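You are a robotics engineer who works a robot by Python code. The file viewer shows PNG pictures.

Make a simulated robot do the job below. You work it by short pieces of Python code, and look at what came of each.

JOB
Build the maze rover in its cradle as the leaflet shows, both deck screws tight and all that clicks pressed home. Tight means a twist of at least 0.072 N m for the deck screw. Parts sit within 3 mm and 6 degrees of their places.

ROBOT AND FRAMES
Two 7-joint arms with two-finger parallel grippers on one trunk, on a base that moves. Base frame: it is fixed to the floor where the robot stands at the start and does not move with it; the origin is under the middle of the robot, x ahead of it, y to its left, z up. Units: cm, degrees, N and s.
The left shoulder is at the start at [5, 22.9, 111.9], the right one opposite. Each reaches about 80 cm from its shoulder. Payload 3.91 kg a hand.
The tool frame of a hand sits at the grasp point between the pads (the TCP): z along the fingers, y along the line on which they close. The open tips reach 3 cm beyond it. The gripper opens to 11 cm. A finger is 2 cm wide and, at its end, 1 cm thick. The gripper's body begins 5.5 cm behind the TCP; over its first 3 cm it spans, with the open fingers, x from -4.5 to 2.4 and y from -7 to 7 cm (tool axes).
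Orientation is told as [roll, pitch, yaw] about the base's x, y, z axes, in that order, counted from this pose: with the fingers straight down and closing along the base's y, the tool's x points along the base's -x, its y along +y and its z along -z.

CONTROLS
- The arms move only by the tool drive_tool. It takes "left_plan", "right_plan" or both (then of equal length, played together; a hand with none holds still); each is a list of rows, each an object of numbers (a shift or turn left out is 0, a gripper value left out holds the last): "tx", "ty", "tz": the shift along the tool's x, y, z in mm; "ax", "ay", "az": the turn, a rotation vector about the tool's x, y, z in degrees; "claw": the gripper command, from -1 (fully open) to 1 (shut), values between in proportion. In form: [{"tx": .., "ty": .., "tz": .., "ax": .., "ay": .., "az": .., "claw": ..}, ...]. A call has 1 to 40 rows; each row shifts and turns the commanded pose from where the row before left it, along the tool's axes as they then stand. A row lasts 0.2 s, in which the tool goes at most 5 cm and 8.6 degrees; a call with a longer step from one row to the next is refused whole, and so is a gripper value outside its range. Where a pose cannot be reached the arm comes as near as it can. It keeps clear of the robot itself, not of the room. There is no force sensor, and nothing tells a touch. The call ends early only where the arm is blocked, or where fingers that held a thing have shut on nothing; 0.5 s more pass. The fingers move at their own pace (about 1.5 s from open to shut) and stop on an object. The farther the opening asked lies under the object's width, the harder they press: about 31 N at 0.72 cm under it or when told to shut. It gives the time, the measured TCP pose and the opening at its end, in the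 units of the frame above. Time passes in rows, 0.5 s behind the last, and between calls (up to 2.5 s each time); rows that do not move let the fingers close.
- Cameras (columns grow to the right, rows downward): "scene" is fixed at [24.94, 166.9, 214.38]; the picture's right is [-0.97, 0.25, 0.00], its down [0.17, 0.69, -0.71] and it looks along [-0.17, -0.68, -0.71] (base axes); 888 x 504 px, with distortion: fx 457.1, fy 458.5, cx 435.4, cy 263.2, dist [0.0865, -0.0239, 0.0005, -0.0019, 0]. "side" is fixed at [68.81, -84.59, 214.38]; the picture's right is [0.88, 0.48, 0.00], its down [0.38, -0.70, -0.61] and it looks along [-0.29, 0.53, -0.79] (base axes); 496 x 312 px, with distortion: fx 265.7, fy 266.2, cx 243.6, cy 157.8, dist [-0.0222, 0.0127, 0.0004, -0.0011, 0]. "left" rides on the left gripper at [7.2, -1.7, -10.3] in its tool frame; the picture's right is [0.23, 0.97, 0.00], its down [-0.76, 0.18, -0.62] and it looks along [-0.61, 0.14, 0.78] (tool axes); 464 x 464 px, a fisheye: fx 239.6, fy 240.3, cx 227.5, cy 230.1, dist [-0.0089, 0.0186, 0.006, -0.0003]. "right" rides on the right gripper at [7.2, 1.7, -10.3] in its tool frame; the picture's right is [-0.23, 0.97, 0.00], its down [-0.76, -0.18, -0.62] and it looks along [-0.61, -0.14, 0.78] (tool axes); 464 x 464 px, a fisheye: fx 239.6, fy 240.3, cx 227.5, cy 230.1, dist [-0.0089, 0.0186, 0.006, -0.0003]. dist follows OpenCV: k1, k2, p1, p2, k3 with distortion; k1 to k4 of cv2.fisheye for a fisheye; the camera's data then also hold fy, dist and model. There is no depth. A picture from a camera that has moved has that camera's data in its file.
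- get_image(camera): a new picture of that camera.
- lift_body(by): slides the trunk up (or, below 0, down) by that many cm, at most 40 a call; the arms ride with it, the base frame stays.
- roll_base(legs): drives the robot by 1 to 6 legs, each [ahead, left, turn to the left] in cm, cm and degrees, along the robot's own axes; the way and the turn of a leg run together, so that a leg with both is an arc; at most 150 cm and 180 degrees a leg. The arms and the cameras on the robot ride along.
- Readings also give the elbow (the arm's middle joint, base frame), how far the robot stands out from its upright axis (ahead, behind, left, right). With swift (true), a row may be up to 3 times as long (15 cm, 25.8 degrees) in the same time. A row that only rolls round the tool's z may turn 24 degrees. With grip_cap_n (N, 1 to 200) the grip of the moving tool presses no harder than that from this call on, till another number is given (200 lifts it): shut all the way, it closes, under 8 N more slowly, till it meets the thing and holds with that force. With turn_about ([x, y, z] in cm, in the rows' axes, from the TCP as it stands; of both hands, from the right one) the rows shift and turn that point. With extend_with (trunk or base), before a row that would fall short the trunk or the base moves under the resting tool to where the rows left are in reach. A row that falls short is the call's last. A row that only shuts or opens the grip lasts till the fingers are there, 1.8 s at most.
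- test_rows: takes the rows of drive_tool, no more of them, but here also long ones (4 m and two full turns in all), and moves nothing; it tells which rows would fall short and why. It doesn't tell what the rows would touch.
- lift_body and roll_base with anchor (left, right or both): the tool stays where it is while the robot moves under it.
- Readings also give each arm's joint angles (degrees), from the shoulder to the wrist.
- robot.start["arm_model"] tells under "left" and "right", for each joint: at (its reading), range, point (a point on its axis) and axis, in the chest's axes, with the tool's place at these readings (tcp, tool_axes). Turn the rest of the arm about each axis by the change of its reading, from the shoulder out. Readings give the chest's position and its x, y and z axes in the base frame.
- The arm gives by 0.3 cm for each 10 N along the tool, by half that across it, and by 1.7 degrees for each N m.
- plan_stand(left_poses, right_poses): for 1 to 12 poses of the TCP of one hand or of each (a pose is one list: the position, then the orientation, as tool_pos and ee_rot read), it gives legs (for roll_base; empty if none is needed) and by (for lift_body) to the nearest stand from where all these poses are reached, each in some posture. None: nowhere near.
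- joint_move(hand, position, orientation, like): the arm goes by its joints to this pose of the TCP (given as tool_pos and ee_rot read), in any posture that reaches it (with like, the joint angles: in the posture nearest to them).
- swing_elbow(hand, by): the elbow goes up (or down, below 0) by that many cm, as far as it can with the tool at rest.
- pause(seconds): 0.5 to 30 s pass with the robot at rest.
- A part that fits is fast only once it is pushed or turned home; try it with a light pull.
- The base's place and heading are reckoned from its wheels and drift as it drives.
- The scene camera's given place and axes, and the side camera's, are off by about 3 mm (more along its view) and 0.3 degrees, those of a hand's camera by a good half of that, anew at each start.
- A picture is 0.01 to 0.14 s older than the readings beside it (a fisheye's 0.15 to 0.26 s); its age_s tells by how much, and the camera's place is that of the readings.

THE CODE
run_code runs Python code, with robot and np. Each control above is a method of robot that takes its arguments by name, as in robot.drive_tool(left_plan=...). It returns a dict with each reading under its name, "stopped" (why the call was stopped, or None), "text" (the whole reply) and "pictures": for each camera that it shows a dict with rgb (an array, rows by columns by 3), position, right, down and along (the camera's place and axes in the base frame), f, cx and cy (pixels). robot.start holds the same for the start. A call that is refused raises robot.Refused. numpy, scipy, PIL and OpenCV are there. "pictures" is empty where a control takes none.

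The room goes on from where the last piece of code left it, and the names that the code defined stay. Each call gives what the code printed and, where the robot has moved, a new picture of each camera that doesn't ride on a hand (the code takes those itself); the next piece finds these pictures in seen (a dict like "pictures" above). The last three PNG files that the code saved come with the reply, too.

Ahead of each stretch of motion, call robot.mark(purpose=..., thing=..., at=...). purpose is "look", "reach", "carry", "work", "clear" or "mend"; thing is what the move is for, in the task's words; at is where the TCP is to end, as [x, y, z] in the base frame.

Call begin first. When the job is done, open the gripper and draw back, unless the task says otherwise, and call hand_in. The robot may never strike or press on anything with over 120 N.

Request:
begin()

```text
The code runs in /workdir/runs/start0.
t: 0.0
left_tool_pos: [32.89, 12.75, 115.24]
left_ee_rot: [0.0, 0.0, -0.1]
left_finger_gap: 11.02
left_joint angles: [123.8, 39.0, -84.3, 112.8, 125.5, -103.2, 79.4]
left_elbow: [26.24, 40.62, 126.11]
right_tool_pos: [31.48, -16.02, 114.98]
right_ee_rot: [0.1, 0.0, 0.0]
right_finger_gap: 11.03
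right_joint angles: [128.4, 46.0, -88.3, 117.4, -52.1, 102.6, -103.8]
right_elbow: [23.21, -43.93, 126.43]
trunk travel left (down, up): [-33.9, 16.4]
robot x, y, heading: [0.1, 0.09, -0.3]
stands out: [37.4, 29.5, 46.9, 49.7]
chest position: [0.01, -0.01, 111.88]
chest axes: [[1.0, 0.0, 0.0], [0.0, 1.0, 0.0], [0.0, 0.0, 1.0]]
at 0 s; pictures: scene, side
```

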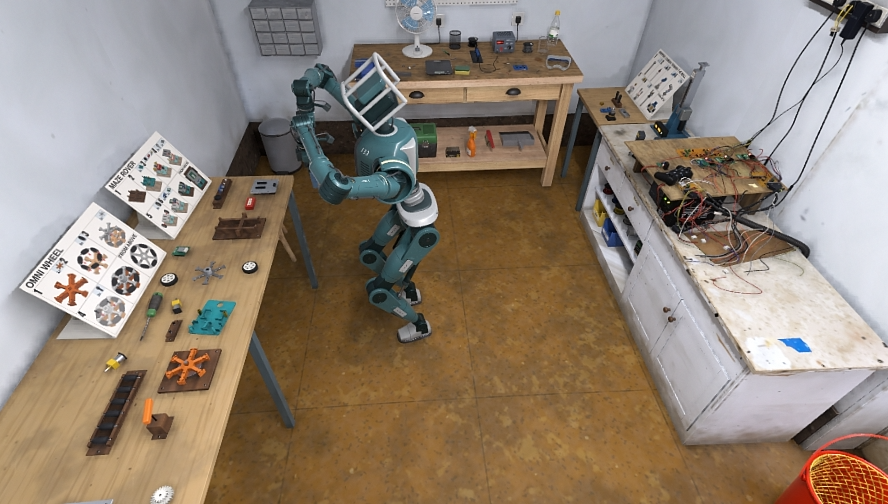

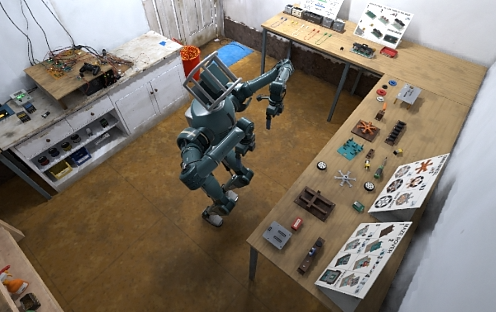

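```python
from PIL import Image
import cv2, json
s=robot.start
print(s.keys())
print({k:(v if k not in('pictures',) else list(v.keys())) for k,v in s.items()})
for k,v in s['pictures'].items():
    print(k,{a:(b if a!='rgb' else b.shape) for a,b in v.items()})
def crop(p,x0,y0,x1,y1,z,name):
    im=Image.fromarray(p['rgb'][y0:y1,x0:x1]).resize((int((x1-x0)*z),int((y1-y0)*z)),Image.LANCZOS); im.save(name)
crop(s['pictures']['scene'],80,120,320,400,4,'a.png')
crop(s['pictures']['side'],240,100,470,312,5,'b.png')
```

```text
dict_keys(['stopped', 'text', 't', 'left_tool_pos', 'left_ee_rot', 'left_finger_gap', 'left_joint angles', 'left_elbow', 'right_tool_pos', 'right_ee_rot', 'right_finger_gap', 'right_joint angles', 'right_elbow', 'trunk travel left (down, up)', 'robot x, y, heading', 'stands out', 'chest position', 'chest axes', 'pictures', 'arm_model'])
{'stopped': None, 'text': 't: 0.0\nleft_tool_pos: [32.89, 12.75, 115.24]\nleft_ee_rot: [0.0, 0.0, -0.1]\nleft_finger_gap: 11.02\nleft_joint angles: [123.8, 39.0, -84.3, 112.8, 125.5, -103.2, 79.4]\nleft_elbow: [26.24, 40.62, 126.11]\nright_tool_pos: [31.48, -16.02, 114.98]\nright_ee_rot: [0.1, 0.0, 0.0]\nright_finger_gap: 11.03\nright_joint angles: [128.4, 46.0, -88.3, 117.4, -52.1, 102.6, -103.8]\nright_elbow: [23.21, -43.93, 126.43]\ntrunk travel left (down, up): [-33.9, 16.4]\nrobot x, y, heading: [0.1, 0.09, -0.3]\nstands out: [37.4, 29.5, 46.9, 49.7]\nchest position: [0.01, -0.01, 111.88]\nchest axes: [[1.0, 0.0, 0.0], [0.0, 1.0, 0.0], [0.0, 0.0, 1.0]]', 't': 0.0, 'left_tool_pos': [32.89, 12.75, 115.24], 'left_ee_rot': [0.0, 0.0, -0.1], 'left_finger_gap': 11.02, 'left_joint angles': [123.8, 39.0, -84.3, 112.8, 125.5, -103.2, 79.4], 'left_elbow': [26.24, 40.62, 126.11], 'right_tool_pos': [31.48, -16.02, 114.98], 'right_ee_rot':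 [0.1, 0.0, 0.0], 'right_finger_gap': 11.03, 'right_joint angles': [128.4, 46.0, -88.3, 117.4, -52.1, 102.6, -103.8], 'right_elbow': [23.21, -43.93, 126.43], 'trunk travel left (down, up)': [-33.9, 16.4], 'robot x, y, heading': [0.1, 0.09, -0.3], 'stands out': [37.4, 29.5, 46.9, 49.7], 'chest position': [0.01, -0.01, 111.88], 'chest axes': [[1.0, 0.0, 0.0], [0.0, 1.0, 0.0], [0.0, 0.0, 1.0]], 'pictures': ['scene', 'right', 'left', 'side'], 'arm_model': {'left': {'at': [123.76, 39.03, -84.33, 112.84, 125.48, -103.21, 79.39], 'range': [[-66.0, 170.0], [-23.0, 147.0], [-147.0, 147.0], [2.0, 144.0], [-164.0, 164.0], [-115.0, 115.0], [-172.0, 172.0]], 'point': [[5.0, 16.46, 0.0], [5.0, 22.9, 0.0], [11.01, 28.76, 4.01], [25.95, 40.87, 14.24], [29.22, 32.25, 17.57], [32.87, 12.73, 22.24], [32.87, 12.73, 16.74]], 'axis': [[0.0, -1.0, 0.0], [-0.5556, 0.0, 0.8314], [-0.6459, -0.6297, -0.4316], [0.6046, -0.0767, -0.7928], [-0.1789, 0.9568, -0.229], [-0.983, -0.1837, 0.0002], [0.0001, 0.0005, 1.0]], 'slides': [False, False, False, False, False, False, False], 'tcp': [32.87, 12.72, 3.24], 'tool_axes': [[-1.0, 0.0004, 0.0001], [0.0004, 1.0, -0.0005], [-0.0001, -0.0005, -1.0]]}, 'right': {'at': [128.38, 45.96, -88.27, 117.45, -52.08, 102.56, -103.75], 'range': [[-66.0, 170.0], [-23.0, 147.0], [-147.0, 147.0], [2.0, 144.0], [-164.0, 164.0], [-115.0, 115.0], [-172.0, 172.0]], 'point': [[5.0, -16.46, 0.0], [5.0, -22.9, 0.0], [10.07, -29.58, 4.01], [22.98, -43.79, 14.32], [26.68, -35.33, 17.61], [31.41, -15.99, 22.06], [31.41, -15.99, 16.56]], 'axis': [[0.0, -1.0, 0.0], [0.6209, 0.0, -0.7839], [0.545, -0.7188, 0.4317], [-0.6376, -0.021, 0.7701], [0.232, 0.948, 0.2179], [-0.9713, 0.2377, 0.0002], [-0.0001, 0.0005, -1.0]], 'slides': [False, False, False, False, False, False, False], 'tcp': [31.41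, -15.98, 3.06], 'tool_axes': [[-1.0, 0.0, 0.0001], [0.0, 1.0, 0.0005], [-0.0001, 0.0005, -1.0]]}}}
scene {'position': array([ 24.94, 166.9 , 214.38]), 'right': array([-0.9692,  0.2464,  0.    ]), 'down': array([ 0.1744,  0.6861, -0.7063]), 'along': array([-0.174 , -0.6845, -0.7079]), 'f': 457.1, 'cx': 435.4, 'cy': 263.2, 'fy': 458.5, 'dist': array([ 0.0865, -0.0239,  0.0005, -0.0019,  0.    ]), 'model': 'radial', 'age_s': 0.029, 'rgb': (504, 888, 3)}
right {'position': array([ 24.21, -14.25, 125.2 ]), 'right': array([ 2.278e-01,  9.737e-01, -4.000e-04]), 'down': array([ 0.7615, -0.1779,  0.6232]), 'along': array([ 0.6068, -0.1423, -0.782 ]), 'f': 239.6, 'cx': 227.5, 'cy': 230.1, 'fy': 240.3, 'dist': array([-0.0089,  0.0186,  0.006 , -0.0003]), 'model': 'fisheye', 'age_s': 0.234, 'rgb': (464, 464, 3)}
left {'position': array([ 25.71,  11.09, 125.37]), 'right': array([-0.2272,  0.9738, -0.0013]), 'down': array([0.7611, 0.1784, 0.6236]), 'along': array([ 0.6076,  0.1407, -0.7817]), 'f': 239.6, 'cx': 227.5, 'cy': 230.1, 'fy': 240.3, 'dist': array([-0.0089,  0.0186,  0.006 , -0.0003]), 'model': 'fisheye', 'age_s': 0.199, 'rgb': (464, 464, 3)}
side {'position': array([ 68.81, -84.59, 214.38]), 'right': array([0.8771, 0.4804, 0.    ]), 'down': array([ 0.3818, -0.6972, -0.6068]), 'along': array([-0.2915,  0.5322, -0.7949]), 'f': 265.7, 'cx': 243.6, 'cy': 157.8, 'fy': 266.2, 'dist': array([-0.0222,  0.0127,  0.0004, -0.0011,  0.    ]), 'model': 'radial', 'age_s': 0.033, 'rgb': (312, 496, 3)}
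at 0 s; pictures: a.png, b.png
```

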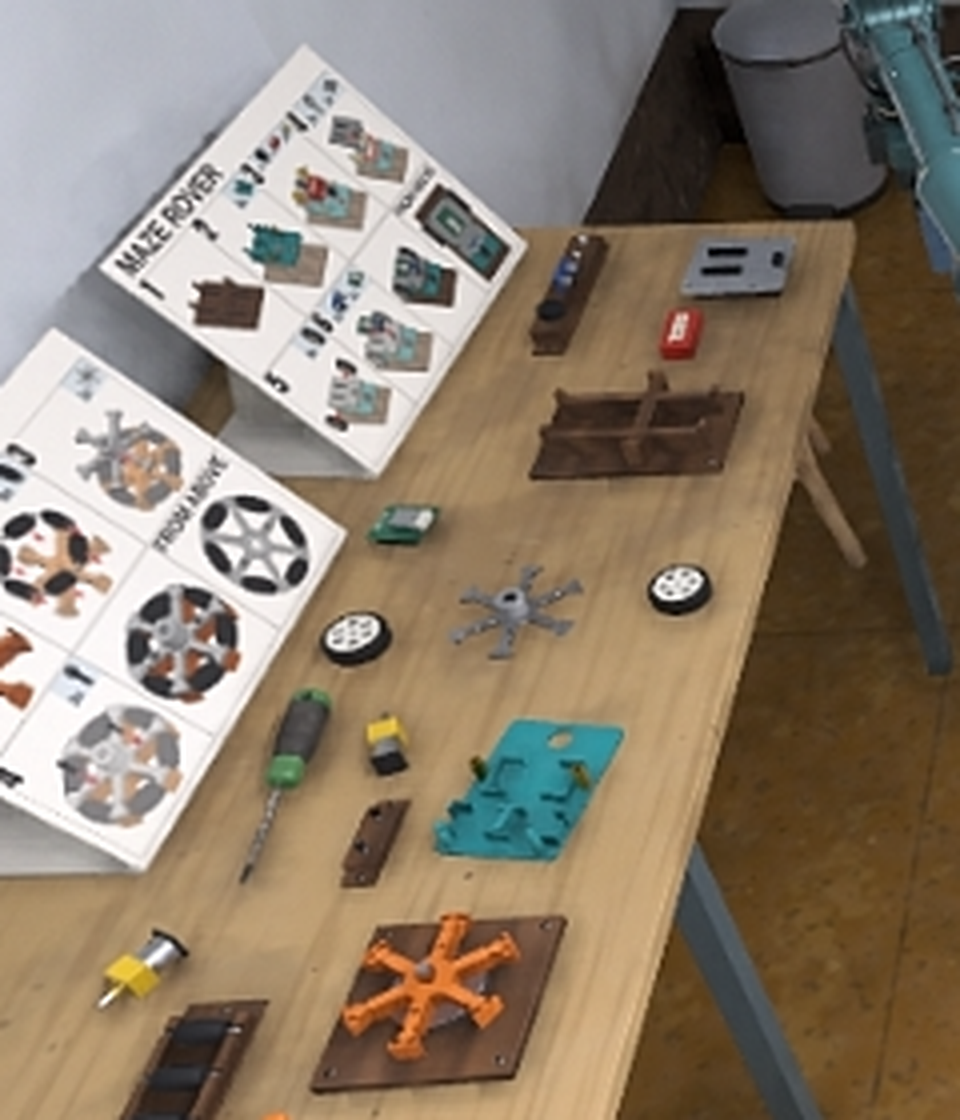

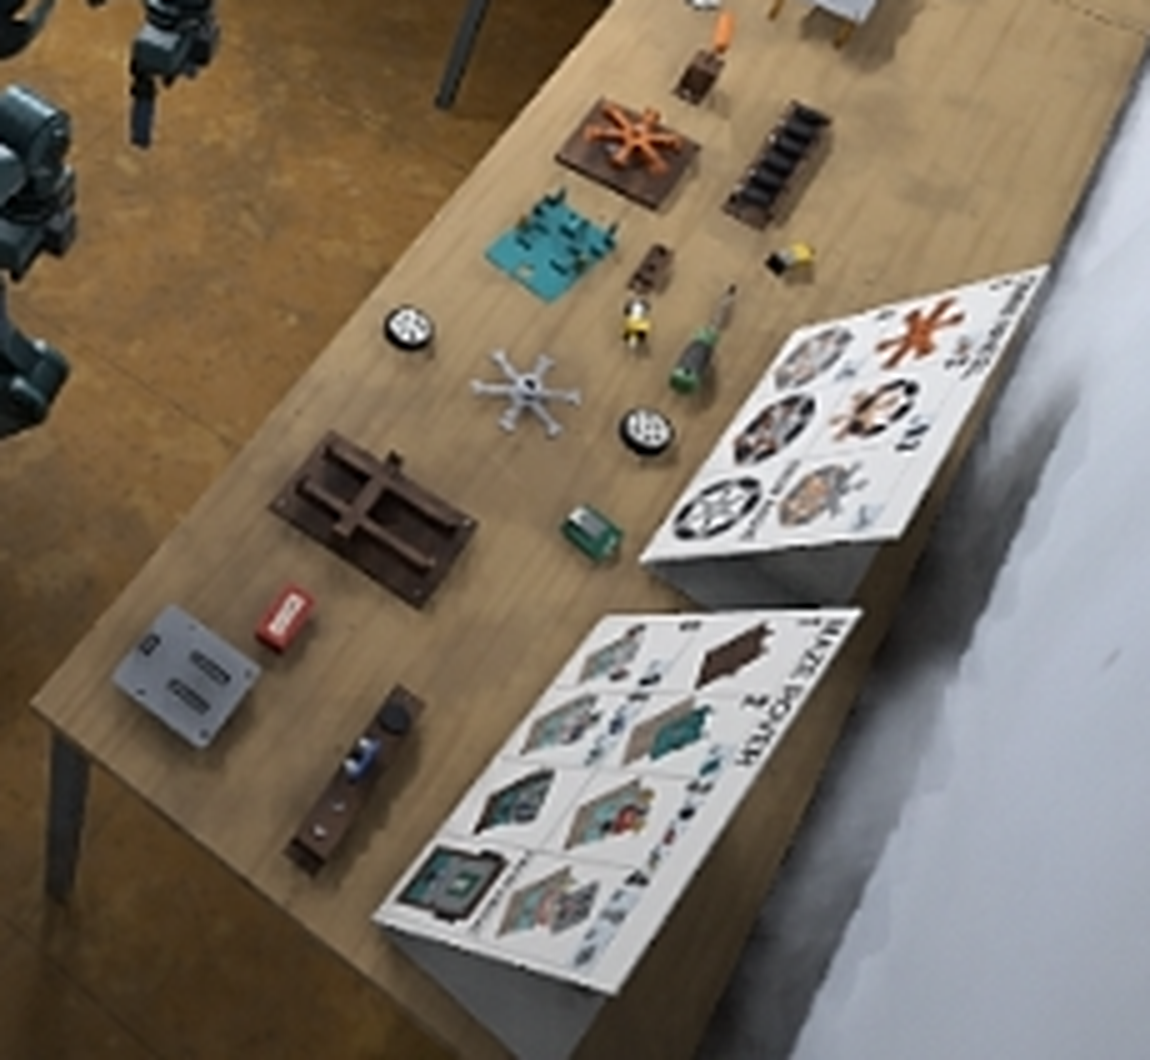

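```python
from scipy.spatial.transform import Rotation as Rot
def K(p): return np.array([[p['f'],0,p['cx']],[0,p['fy'],p['cy']],[0,0,1.]])
def Rc(p):
    M=np.array([p['right'],p['down'],p['along']],float).T
    u,_,vt=np.linalg.svd(M); return u@vt
def rays(p,uv):
    uv=np.array(uv,float).reshape(-1,1,2)
    if p['model']=='fisheye':
        x=(uv[:,0,0]-p['cx'])/p['f']; y=(uv[:,0,1]-p['cy'])/p['fy']
        td=np.hypot(x,y); th=td.copy(); k=p['dist']
        for _ in range(20):
            f=th*(1+k[0]*th**2+k[1]*th**4+k[2]*th**6+k[3]*th**8)-td
            df=1+3*k[0]*th**2+5*k[1]*th**4+7*k[2]*th**6+9*k[3]*th**8
            th-=f/df
        s_=np.sin(th)/np.maximum(td,1e-9)
        d=np.c_[x*s_,y*s_,np.cos(th)]
    else:
        n=cv2.undistortPoints(uv,K(p),np.array(p['dist'],float)).reshape(-1,2)
        d=np.c_[n,np.ones(len(n))]; d/=np.linalg.norm(d,axis=1)[:,None]
    return d@Rc(p).T
def proj(p,X):
    X=np.array(X,float); sh=X.shape[:-1]
    c=(X.reshape(-1,3)-p['position'])@Rc(p)
    k=p['dist']
    if p['model']=='fisheye':
        r=np.hypot(c[:,0],c[:,1]); th=np.arctan2(r,c[:,2])
        td=th*(1+k[0]*th**2+k[1]*th**4+k[2]*th**6+k[3]*th**8)
        s_=td/np.maximum(r,1e-9); x=c[:,0]*s_; y=c[:,1]*s_
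    else:
        a=c[:,0]/c[:,2]; b=c[:,1]/c[:,2]; r2=a*a+b*b
        g=1+k[0]*r2+k[1]*r2**2+k[4]*r2**3
        x=a*g+2*k[2]*a*b+k[3]*(r2+2*a*a); y=b*g+k[2]*(r2+2*b*b)+2*k[3]*a*b
    return np.stack([x*p['f']+p['cx'],y*p['fy']+p['cy']],-1).reshape(*sh,2)
def onz(p,uv,z):
    d=rays(p,uv); t=(z-p['position'][2])/d[:,2]
    return np.squeeze(p['position']+d*t[:,None])
def tri(obs):
    A=np.zeros((3,3)); b=np.zeros(3)
    for p,uv in obs:
        d=rays(p,uv)[0]; M=np.eye(3)-np.outer(d,d); A+=M; b+=M@p['position']
    X=np.linalg.solve(A,b)
    return X,[np.round(proj(p,X)-uv,1) for p,uv in obs]
def ortho(p,x0,x1,y0,y1,z,res,name=None,grid=5):
    # top-down view: up = +x, left = +y ; res px per cm
    H=int((x1-x0)*res); W=int((y1-y0)*res)
    xs=x1-(np.arange(H)+.5)/res; ys=y1-(np.arange(W)+.5)/res
    X=np.stack(np.broadcast_arrays(xs[:,None],ys[None,:],z),-1)
    uv=proj(p,X).astype(np.float32)
    im=cv2.remap(p['rgb'],uv[...,0],uv[...,1],cv2.INTER_CUBIC)
    if grid:
        im=im.copy()
        for x in np.arange(np.ceil(x0/grid)*grid,x1,grid):
            r=int((x1-x)*res); cv2.line(im,(0,r),(12,r),(255,0,0),1); cv2.putText(im,'%g'%x,(14,r+4),0,.4,(255,0,0),1)
            for y in np.arange(np.ceil(y0/grid)*grid,y1,grid):
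                c=int((y1-y)*res); cv2.circle(im,(c,r),1,(255,0,0),-1)
        for y in np.arange(np.ceil(y0/grid)*grid,y1,grid):
            c=int((y1-y)*res); cv2.line(im,(c,0),(c,12),(255,0,0),1); cv2.putText(im,'%g'%y,(c-8,24),0,.4,(255,0,0),1)
    if name: Image.fromarray(im).save(name)
    return im
P=s['pictures']; sc=P['scene']; sd=P['side']
def a2(u,v): return (80+(u+.5)/4-.5,120+(v+.5)/4-.5)
def b2(u,v): return (240+(u+.5)/5-.5,100+(v+.5)/5-.5)
for n,a,b in [('tablecorner',(853,222),(30,703)),('wheel1',(680,582),(408,326)),('wheel2',(356,632),(648,430)),('batt',(680,326),(286,616)),('cradleC',(530,476),(478,522)),('cradleC2',(722,472),(332,431)),('leafTL',(97,265),(862,607)),('leafTR',(305,44),(614,994)),('leafBR',(527,243),(372,917)),('leafBL',(376,476),(604,616))]:
    print(n,tri([(sc,a2(*a)),(sd,b2(*b))]))
Image.fromarray(np.hstack([P['left']['rgb'],P['right']['rgb']])).resize((1856,928),Image.LANCZOS).save('c.png')
```

```text
tablecorner (array([ 46.19175803, -41.02330524,  80.44213251]), [array([ 0.1, -0. ]), array([0.1, 0. ])])
wheel1 (array([64.80062874, 21.96830096, 82.36576514]), [array([-0.,  0.]), array([-0., -0.])])
wheel2 (array([94.18947581, 21.23664341, 82.15137771]), [array([-0.4,  0. ]), array([-0.3, -0. ])])
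batt (array([ 65.73293365, -20.67397855,  82.73373168]), [array([-0.,  0.]), array([-0., -0.])])
cradleC (array([80.4671094,  0.6503848, 81.3816928]), [array([ 0.1, -0. ]), array([0.1, 0. ])])
cradleC2 (array([61.62696137,  4.2276464 , 80.91101191]), [array([-0.5,  0.1]), array([-0.4, -0.1])])
leafTL (array([110.12857203,  -7.82223586, 107.18690901]), [array([0.4, 0.1]), array([0.4, 0. ])])
leafTR (array([ 98.44333421, -48.25518716, 106.91117325]), [array([0.1, 0. ]), array([0.1, 0. ])])
leafBR (array([ 84.01583295, -43.9044686 ,  81.32399704]), [array([ 0.2, -0. ]), array([0.2, 0. ])])
leafBL (array([95.76382149, -3.53472185, 81.04418026]), [array([ 0.2, -0. ]), array([0.2, 0. ])])
at 0 s; pictures: c.png
```

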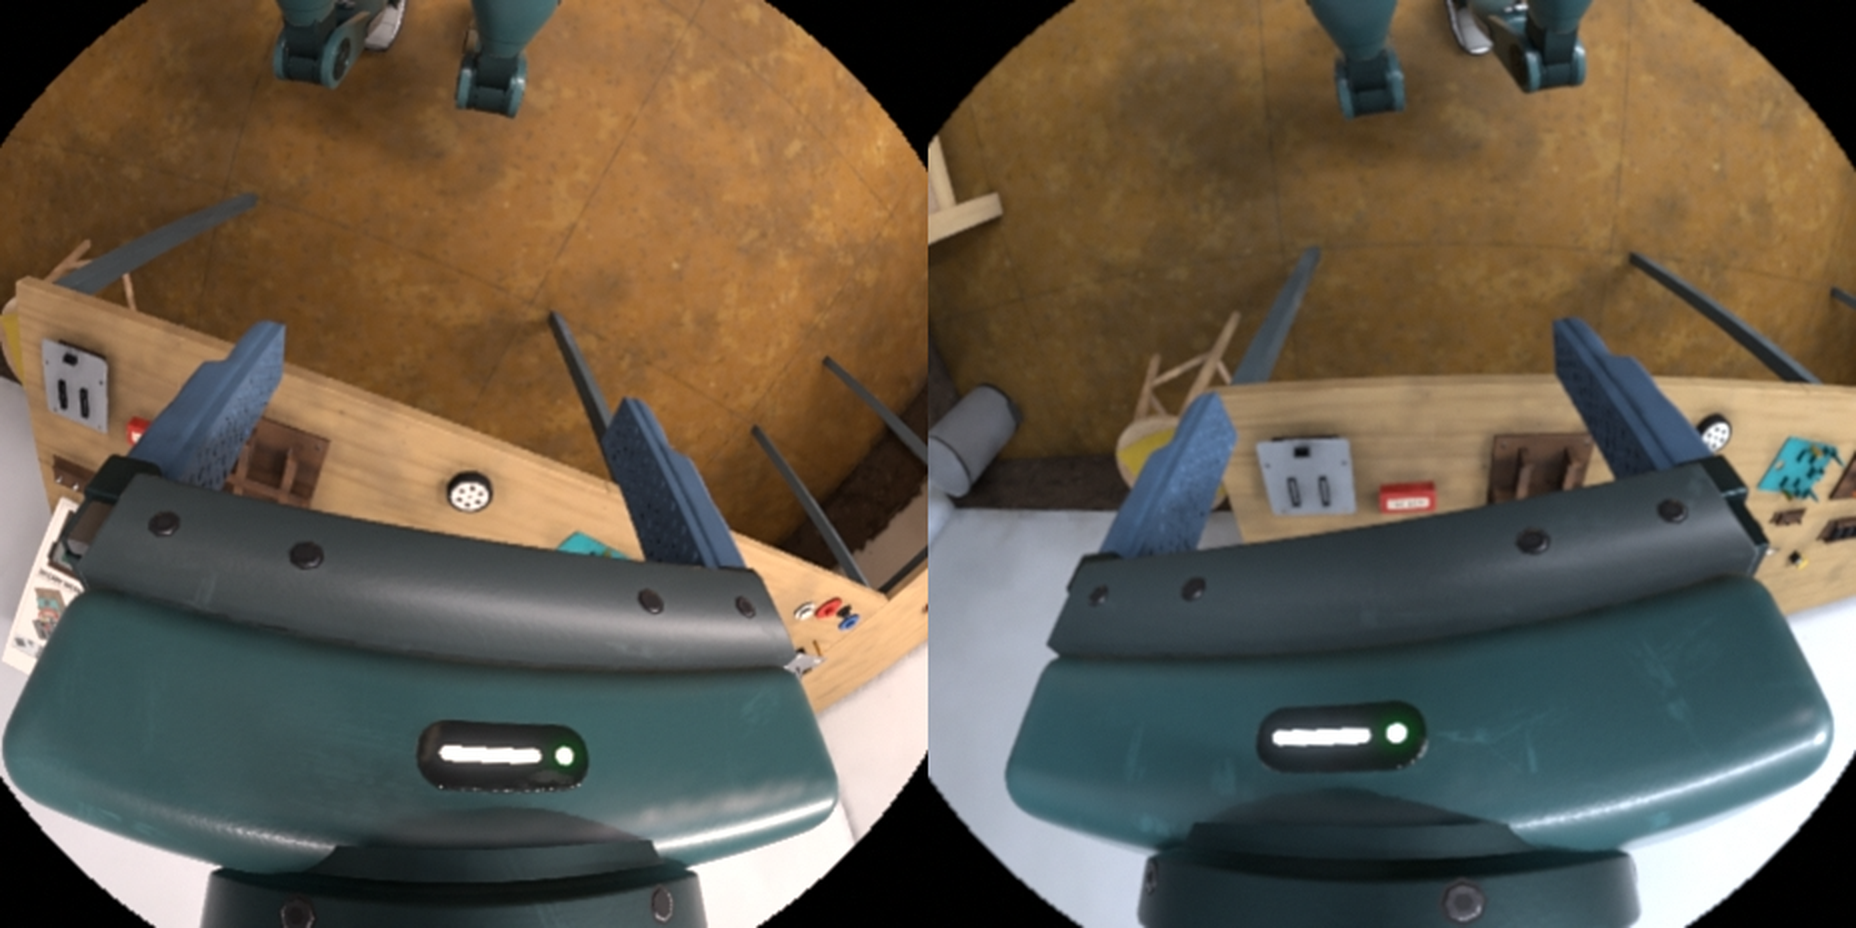

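```python
r=robot.get_image(camera='scene'); print(r.keys(), r.get('text'))
def pic(cam,n=1):
    ps=[robot.get_image(camera=cam)['pictures'][cam] for _ in range(n)]
    p=dict(ps[-1]); p['rgb']=np.mean([q['rgb'].astype(float) for q in ps],0).round().astype(np.uint8); return p
sc=pic('scene',6); sd=pic('side',6)
TL=np.array([110.13,-7.82,107.1]);TR=np.array([98.44,-48.26,107.0]);BR=np.array([84.02,-43.9,81.2]);BL=np.array([95.76,-3.53,81.1])
def quad(p,TL,TR,BR,BL,W,H,name=None,box=(0,1,0,1)):
    u=np.linspace(box[0],box[1],W)[None,:,None]; v=np.linspace(box[2],box[3],H)[:,None,None]
    X=(TL*(1-u)+TR*u)*(1-v)+(BL*(1-u)+BR*u)*v
    uv=proj(p,X).astype(np.float32)
    im=cv2.remap(p['rgb'],uv[...,0],uv[...,1],cv2.INTER_LANCZOS4)
    if name: Image.fromarray(im).save(name)
    return im
quad(sc,TL,TR,BR,BL,1260,891,'a.png')
ortho(sc,40,115,-50,85,81.5,12,'b.png')
ortho(sd,40,115,-50,85,81.5,12,'c.png');
```

```text
dict_keys(['stopped', 'text', 'taken', 'pictures']) taken
at 0 s; pictures: a.png, b.png, c.png
```

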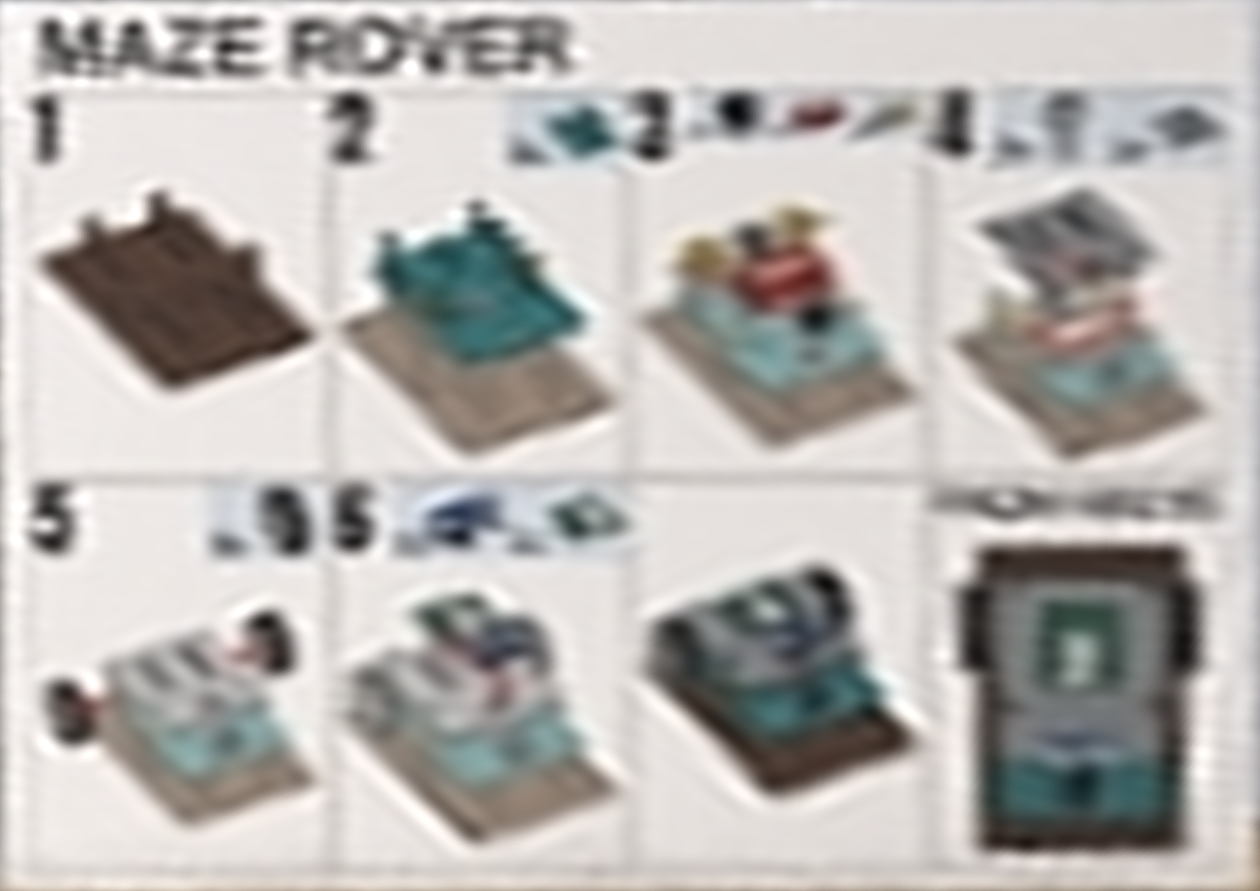

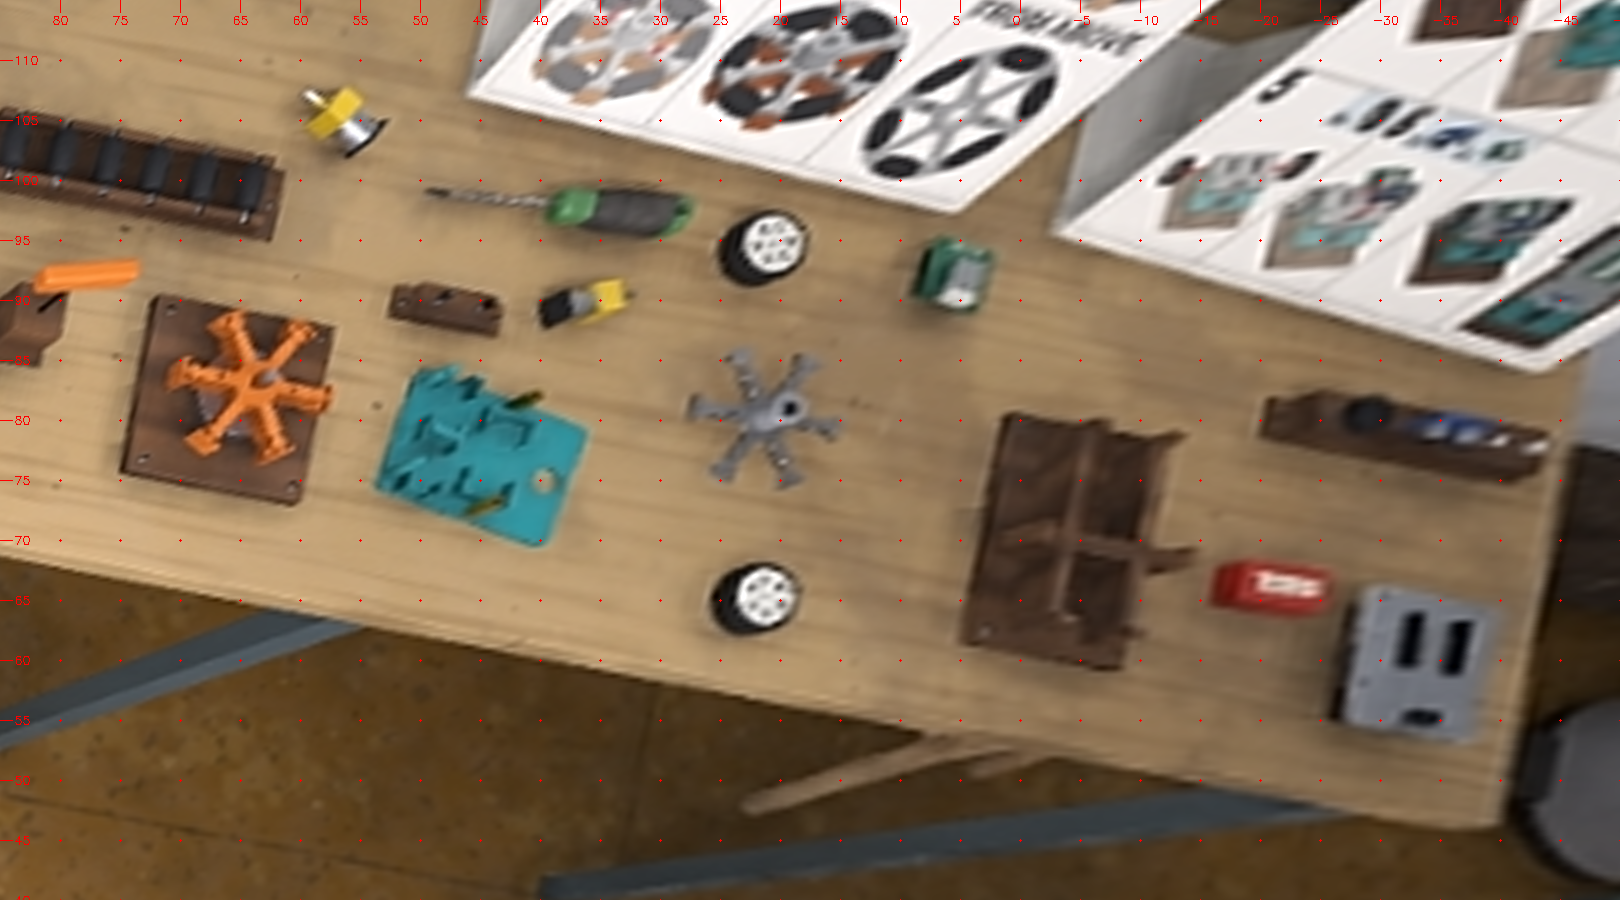

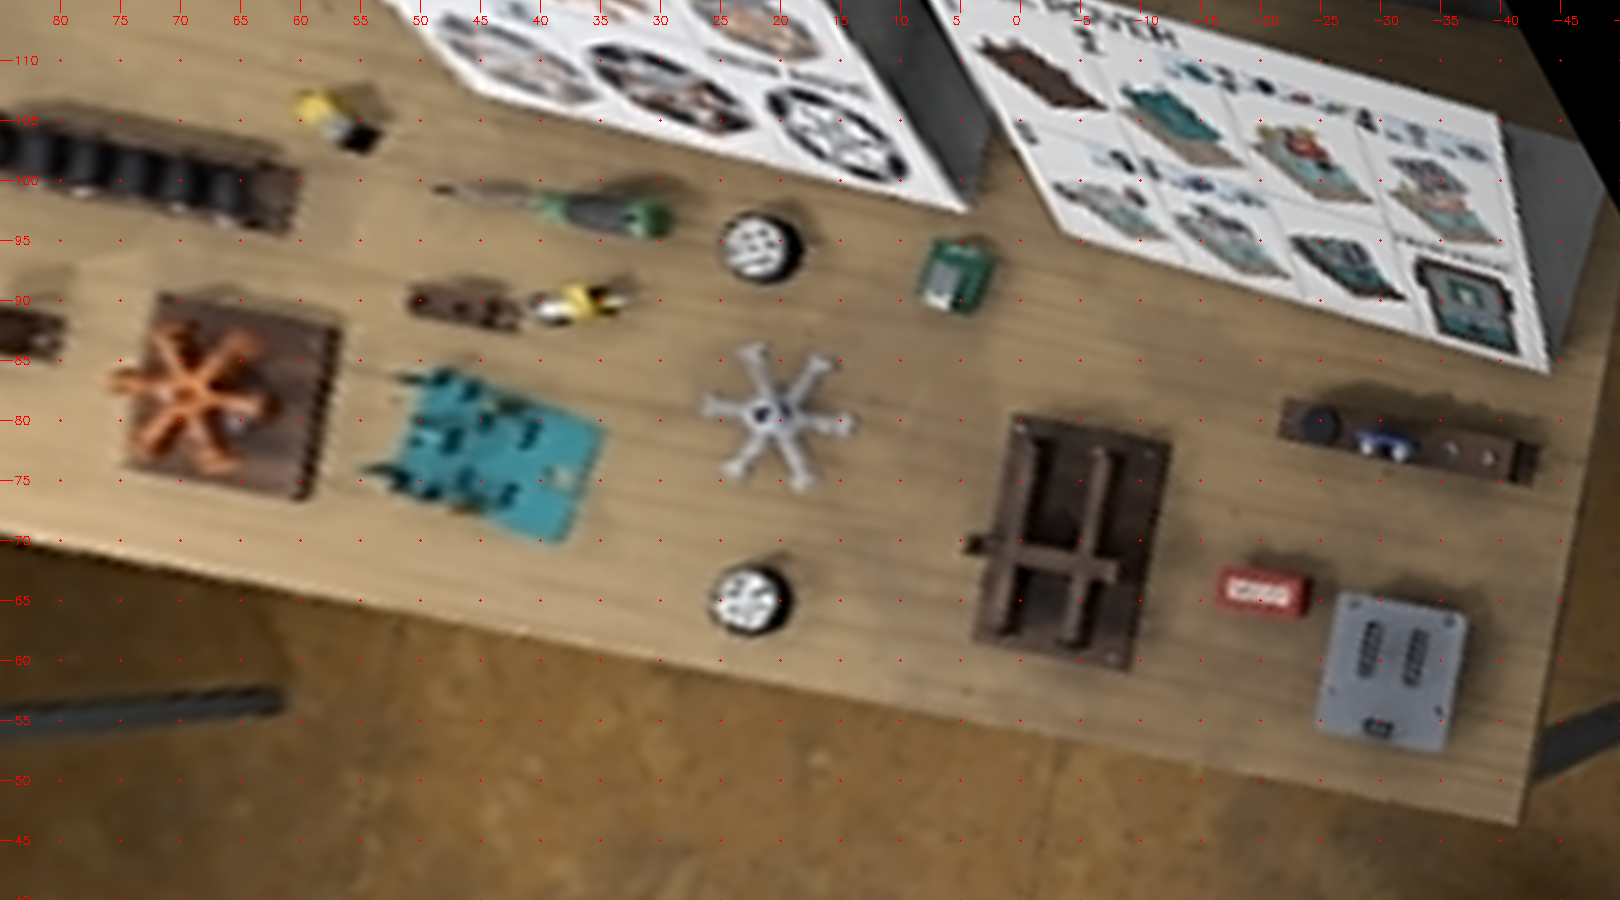

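```python
L0=P['left'];R0p=P['right']
print('kneeR',tri([(L0,(152,42)),(R0p,(221,57))]))
print('kneeL',tri([(L0,(245,56)),(R0p,(313,44))]))
print('leg feet',onz(R0p,[(193,126),(352,129)],0),onz(L0,[(127,100),(276,158)],0))
for uv in [(293,176),(205,500)]: print(onz(sc,uv,80.5))
im=sc['rgb'].copy()
im=cv2.resize(im[30:360,260:480],None,fx=3,fy=3,interpolation=cv2.INTER_CUBIC)
for x in (0,10,20,30):
    for z in range(0,130,10):
        u,v=proj(sc,[x,0,z]); cv2.circle(im,(int((u-260)*3),int((v-30)*3)),3,(255,0,0) if z!=80 else (0,255,0),-1)
Image.fromarray(im).save('a.png')
RZ0=np.diag([-1.,1,-1])
def RPY(r,p,y): return Rot.from_euler('xyz',[r,p,y],degrees=True).as_matrix()@RZ0
def toRPY(R): return Rot.from_matrix(R@RZ0).as_euler('xyz',degrees=True)
print(robot.plan_stand(left_poses=[[77,44,84,0,0,70],[90,36,84,0,0,-80],[72,-4,88,0,0,-10],[94,21,84,0,0,0],[92,5,84,0,0,-10],[98,33,84,0,0,80]],right_poses=[[66,-20,84,0,0,80],[79,-25,87,0,0,0],[77,-39,87,0,0,0],[72,-4,88,0,0,-10]]))
print([m for m in dir(robot) if not m.startswith('_')])
import time
```

```text
kneeR (array([ 20.29628995, -15.43154255,  41.15623554]), [array([ 0.2, -1.1]), array([0.3, 1.1])])
kneeL (array([20.16638381, 15.5020649 , 40.95956001]), [array([ 0.1, -0.2]), array([0. , 0.2])])
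leg feet [[ 49.43694634 -38.79233509   0.        ]
 [ 66.42380886  48.08777273   0.        ]] [[ 5.00841793e+01 -3.77675154e+01 -1.42108547e-14]
 [ 6.67741775e+01  4.84036682e+01  1.42108547e-14]]
[ 46.20550933 -40.12336399  80.5       ]
[ 73.26282553 108.38979557  80.5       ]
{'stopped': None, 'text': 'legs: [[37.5, 0.0, 0.0], [0.0, 0.0, -15.0]]\nby: 0.0', 'legs': [[37.5, 0.0, 0.0], [0.0, 0.0, -15.0]], 'by': 0.0, 'pictures': {}}
['Refused', 'start']
at 0 s; pictures: scene, side, a.png
```

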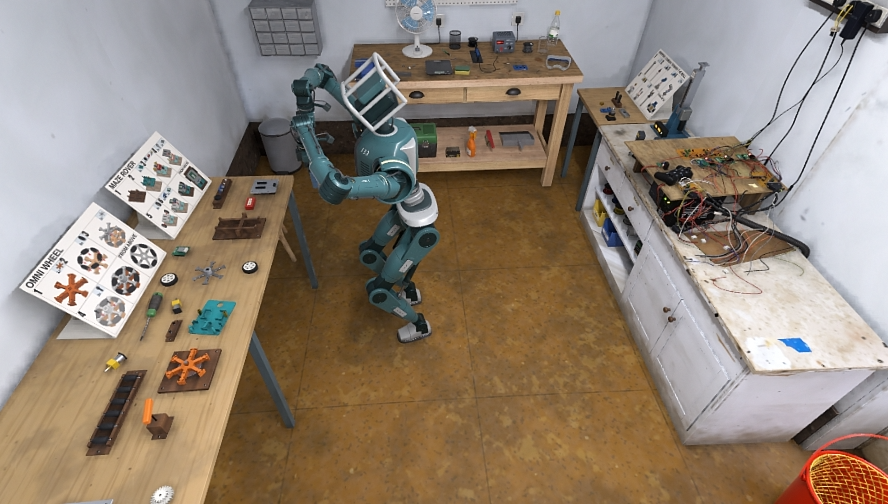

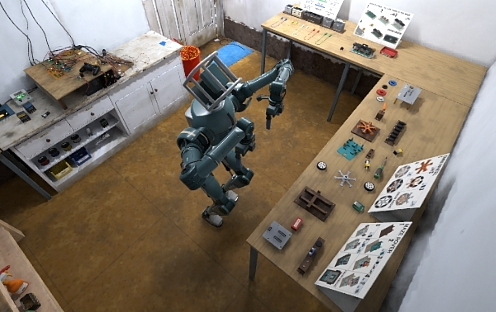

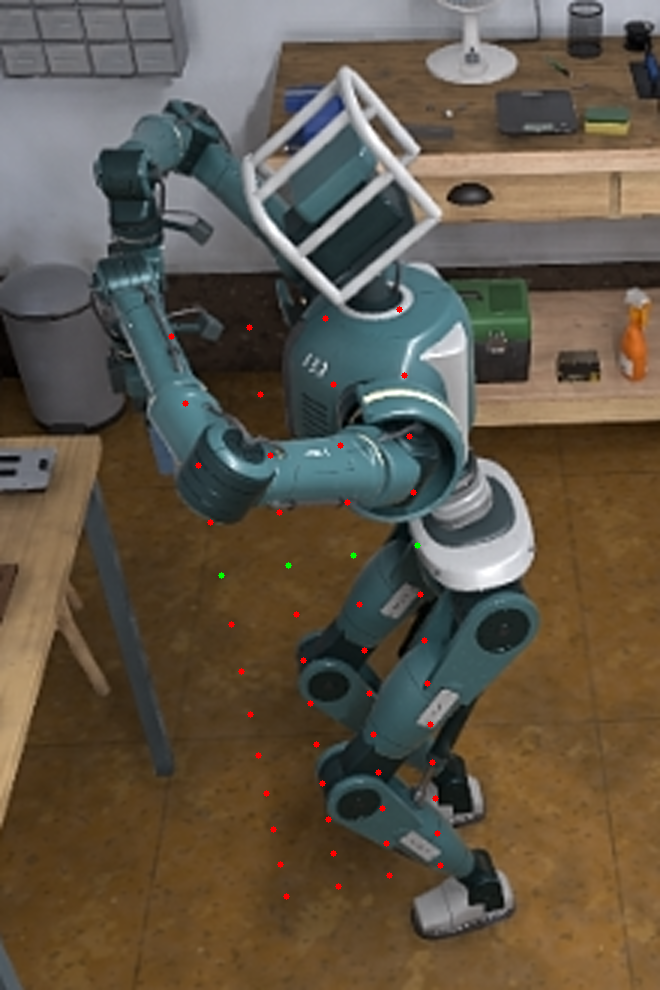

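```python
print(robot.plan_stand(left_poses=[[77,44,84,0,0,70],[90,36,84,0,0,-80],[105,57,84,0,0,55],[75,-8,89,0,0,-100],[72,-4,88,0,0,-10],[94,21,84,0,0,0],[98,33,84,0,0,80]],right_poses=[[92,5,84,0,0,-10],[66,-20,84,0,0,80],[79,-25,87,0,0,0],[77,-39,87,0,0,0],[72,-4,88,0,0,-10]])['text'])
AM=s['arm_model']
def fk(hand,q):
    m=AM[hand]; T=np.eye(4); pts=[]
    for i in range(7):
        a=np.array(m['axis'][i]);a=a/np.linalg.norm(a); p=np.array(m['point'][i])
        pts.append(T[:3,:3]@p+T[:3,3])
        R=Rot.from_rotvec(a*np.radians(q[i]-m['at'][i])).as_matrix()
        M=np.eye(4);M[:3,:3]=R;M[:3,3]=p-R@p; T=T@M
    return T[:3,:3]@m['tcp']+T[:3,3], T[:3,:3]@np.array(m['tool_axes']).T, np.array(pts)
from scipy.optimize import least_squares
def ik(hand,pos,R,stand,q0):
    # stand: x,y,heading,chest z
    Rb=Rot.from_euler('z',stand[2],degrees=True).as_matrix(); c=np.array([stand[0],stand[1],stand[3]])
    pl=Rb.T@(np.array(pos)-c); Rl=Rb.T@R; rg=np.array(AM[hand]['range']); mid=rg.mean(1); hw=(rg[:,1]-rg[:,0])/2
    def f(q):
        p,Rq,_=fk(hand,q); return np.r_[p-pl,20*Rot.from_matrix(Rq@Rl.T).as_rotvec(),0.05*((q-mid)/hw)**3]
    o=least_squares(f,np.clip(q0,rg[:,0]+1,rg[:,1]-1),bounds=(rg[:,0],rg[:,1]))
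    return o.x.round(0),round(np.linalg.norm(o.fun[:6]),2),(Rb@fk(hand,o.x)[2][3]+c).round(0)
for st in [(38.5,17,-10.3,108),(40,20,-12,108),(39,22,-15,108)]:
    print(st)
    for h,ps in (('left',[[77,44,84,0,0,70],[90,36,84,0,0,-80],[105,57,84,0,0,55],[75,-8,89,0,0,-100],[75,-2,89,0,0,80],[72,-4,88,0,0,-10],[94,21,84,0,0,0],[98,33,84,0,0,80],[92,5,84,0,0,-10]]),('right',[[92,5,84,0,0,-10],[66,-20,84,0,0,-10],[79,-25,87,0,0,-100],[77,-39,87,0,0,-100],[59,-31,84,0,0,-10],[72,-4,88,0,0,-10]])):
        for p in ps: print(h,p,*ik(h,p[:3],RPY(*p[3:]),st,AM[h]['at']))
```

```text
legs: None
by: None
(38.5, 17, -10.3, 108)
left [77, 44, 84, 0, 0, 70] [ 65.  82. -74. 128.  82. -85. 126.] 0.0 [ 59.  68. 106.]
left [90, 36, 84, 0, 0, -80] [ 86.  55. -93.  98.  86. -84. -26.] 0.0 [ 71.  59. 106.]
left [105, 57, 84, 0, 0, 55] [ 82.  39. -76.  23.  79. -87.  49.] 0.0 [ 75.  52. 105.]
left [75, -8, 89, 0, 0, -100] [ 93. -18. -94.  63.  95. -87.  -9.] 0.0 [ 74.  22. 109.]
left [75, -2, 89, 0, 0, 80] [ 111.  -10. -113.   81.  116.  -69.  172.] 0.0 [ 74.  26. 118.]
left [72, -4, 88, 0, 0, -10] [ 94. -11. -96.  80.  95. -84.  91.] 0.0 [ 76.  26. 110.]
left [94, 21, 84, 0, 0, 0] [ 87.  28. -95.  78.  89. -83.  61.] 0.0 [ 78.  46. 107.]
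left [98, 33, 84, 0, 0, 80] [ 86.  40. -92.  74.  88. -84. 124.] 0.0 [ 75.  52. 106.]
left [92, 5, 84, 0, 0, -10] [ 86.   0. -93.  55.  88. -85.  55.] 0.0 [ 78.  31. 106.]
right [92, 5, 84, 0, 0, -10] [  89.    8.  -99.   63.  -86.   82. -126.] 0.0 [ 69. -14. 107.]
right [66, -20, 84, 0, 0, -10] [  75.   79.  -84.  128.  -98.   85. -131.] 0.0 [ 42. -37. 106.]
right [79, -25, 87, 0, 0, -100] [ 92.  62. -96.  96. -90.  86. -56.] 0.0 [ 51. -35. 108.]
right [77, -39, 87, 0, 0, -100] [ 89.  69. -92.  78. -90.  87. -81.] 0.0 [ 47. -36. 108.]
right [59, -31, 84, 0, 0, -10] [  21.  108.  -43.  125.  -87.   64. -156.] 0.0 [ 32. -36. 116.]
right [72, -4, 88, 0, 0, -10] [  99.   45. -102.  123.  -88.   82. -103.] 0.0 [ 59. -31. 111.]
(40, 20, -12, 108)
left [77, 44, 84, 0, 0, 70] [ 65.  82. -75. 133.  81. -85. 133.] 0.0 [ 62.  70. 106.]
left [90, 36, 84, 0, 0, -80] [ 86.  55. -94. 103.  86. -84. -19.] 0.0 [ 74.  61. 106.]
left [105, 57, 84, 0, 0, 55] [ 82.  50. -84.  46.  86. -86.  63.] 0.0 [ 75.  59. 105.]
left [75, -8, 89, 0, 0, -100] [ 92. -23. -93.  57.  94. -88.  -8.] 0.0 [ 74.  22. 109.]
left [75, -2, 89, 0, 0, 80] [ 114.  -15. -116.   77.  122.  -66.  172.] 0.0 [ 74.  26. 119.]
left [72, -4, 88, 0, 0, -10] [ 93. -15. -95.  76.  94. -85.  92.] 0.0 [ 76.  26. 109.]
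left [94, 21, 84, 0, 0, 0] [ 88.  27. -96.  81.  89. -83.  66.] 0.0 [ 80.  47. 107.]
left [98, 33, 84, 0, 0, 80] [ 86.  41. -93.  80.  88. -84. 131.] 0.0 [ 78.  55. 106.]
left [92, 5, 84, 0, 0, -10] [ 86.  -2. -93.  55.  88. -85.  59.] 0.0 [ 79.  32. 106.]
right [92, 5, 84, 0, 0, -10] [  90.   12. -100.   68.  -86.   81. -126.] 0.0 [ 69. -14. 108.]
right [66, -20, 84, 0, 0, -10] [  71.   82.  -80.  126.  -98.   84. -137.] 0.0 [ 40. -34. 106.]
right [79, -25, 87, 0, 0, -100] [ 91.  63. -95.  94. -90.  86. -61.] 0.0 [ 50. -33. 108.]
right [77, -39, 87, 0, 0, -100] [ 89.  68. -92.  74. -90.  87. -87.] 0.0 [ 47. -34. 108.]
right [59, -31, 84, 0, 0, -10] [  26.  107.  -47.  120.  -86.   65. -163.] 0.0 [ 32. -32. 116.]
right [72, -4, 88, 0, 0, -10] [  98.   49. -101.  125.  -89.   83. -107.] 0.0 [ 57. -30. 111.]
(39, 22, -15, 108)
left [77, 44, 84, 0, 0, 70] [ 64.  82. -74. 134.  81. -85. 137.] 0.0 [ 63.  71. 106.]
left [90, 36, 84, 0, 0, -80] [ 86.  56. -93. 103.  86. -84. -17.] 0.0 [ 75.  62. 106.]
left [105, 57, 84, 0, 0, 55] [ 82.  53. -84.  49.  87. -86.  65.] 0.0 [ 75.  60. 105.]
left [75, -8, 89, 0, 0, -100] [ 90. -23. -90.  52.  90. -90. -10.] 0.13 [ 73.  22. 108.]
left [75, -2, 89, 0, 0, 80] [ 111.  -14. -115.   73.  120.  -69.  172.] 0.0 [ 74.  26. 118.]
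left [72, -4, 88, 0, 0, -10] [ 93. -15. -95.  71.  94. -86.  91.] 0.0 [ 76.  26. 109.]
left [94, 21, 84, 0, 0, 0] [ 88.  27. -95.  79.  89. -83.  67.] 0.0 [ 80.  48. 107.]
left [98, 33, 84, 0, 0, 80] [ 86.  42. -93.  79.  88. -84. 132.] 0.0 [ 78.  55. 106.]
left [92, 5, 84, 0, 0, -10] [ 85.  -2. -92.  50.  87. -86.  57.] 0.0 [ 79.  32. 105.]
right [92, 5, 84, 0, 0, -10] [  89.    8.  -99.   61.  -86.   82. -132.] 0.0 [ 67. -12. 107.]
right [66, -20, 84, 0, 0, -10] [  78.   77.  -87.  120.  -96.   84. -142.] 0.0 [ 39. -32. 106.]
right [79, -25, 87, 0, 0, -100] [ 92.  57. -97.  86. -88.  85. -66.] 0.0 [ 49. -30. 108.]
right [77, -39, 87, 0, 0, -100] [ 90.  59. -94.  62. -88.  86. -92.] 0.0 [ 48. -31. 108.]
right [59, -31, 84, 0, 0, -10] [   7.  103.  -26.  114.  -86.   68. -166.] 0.0 [ 31. -31. 114.]
right [72, -4, 88, 0, 0, -10] [  98.   47. -101.  119.  -88.   83. -113.] 0.0 [ 54. -28. 111.]
at 0 s; pictures: scene, side
```

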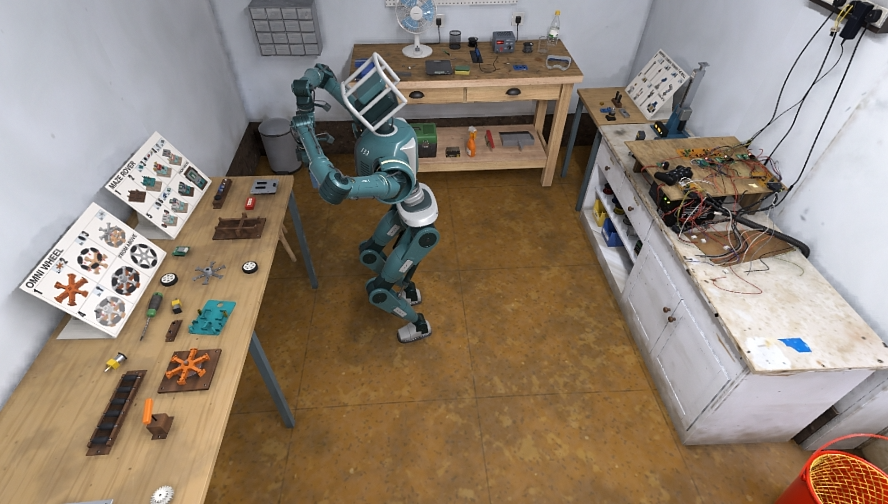

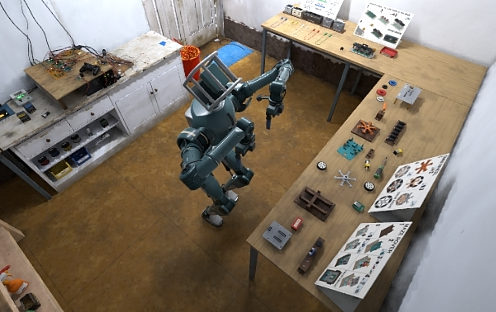

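```python
robot.mark(purpose='reach',thing='the maze rover parts and cradle',at=[67,-4,115])
r=robot.roll_base(legs=[[37.1,21.2,-11]]); print(r['text'])
LAST=r
pl=pic('left',3); pr=pic('right',3)
def show(p,name,z=2,box=None,flip=True):
    im=p['rgb'] if box is None else p['rgb'][box[1]:box[3],box[0]:box[2]]
    im=cv2.resize(im,None,fx=z,fy=z,interpolation=cv2.INTER_CUBIC)
    Image.fromarray(im[::-1,::-1] if flip else im).save(name)
show(pl,'a.png');show(pr,'b.png')
VIEWS={'l0':pl,'r0':pr}
```

```text
t: 2.9
left_tool_pos: [73.53, 23.29, 115.23]
left_ee_rot: [-0.1, 0.0, -11.4]
left_finger_gap: 11.02
left_joint angles: [123.8, 39.0, -84.3, 112.8, 125.5, -103.2, 79.4]
left_elbow: [72.24, 52.04, 126.12]
right_tool_pos: [66.39, -4.49, 114.97]
right_ee_rot: [0.0, 0.0, -11.3]
right_finger_gap: 11.03
right_joint angles: [128.4, 46.0, -88.3, 117.5, -52.1, 102.6, -103.7]
right_elbow: [52.66, -30.02, 126.27]
trunk travel left (down, up): [-33.9, 16.4]
robot x, y, heading: [38.85, 17.4, -11.4]
stands out: [37.4, 29.5, 46.9, 49.7]
chest position: [38.79, 17.5, 111.85]
chest axes: [[0.9804, -0.1968, -0.0002], [0.1968, 0.9804, -0.0001], [0.0002, 0.0, 1.0]]
at 3 s; pictures: scene, side, a.png, b.png
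```

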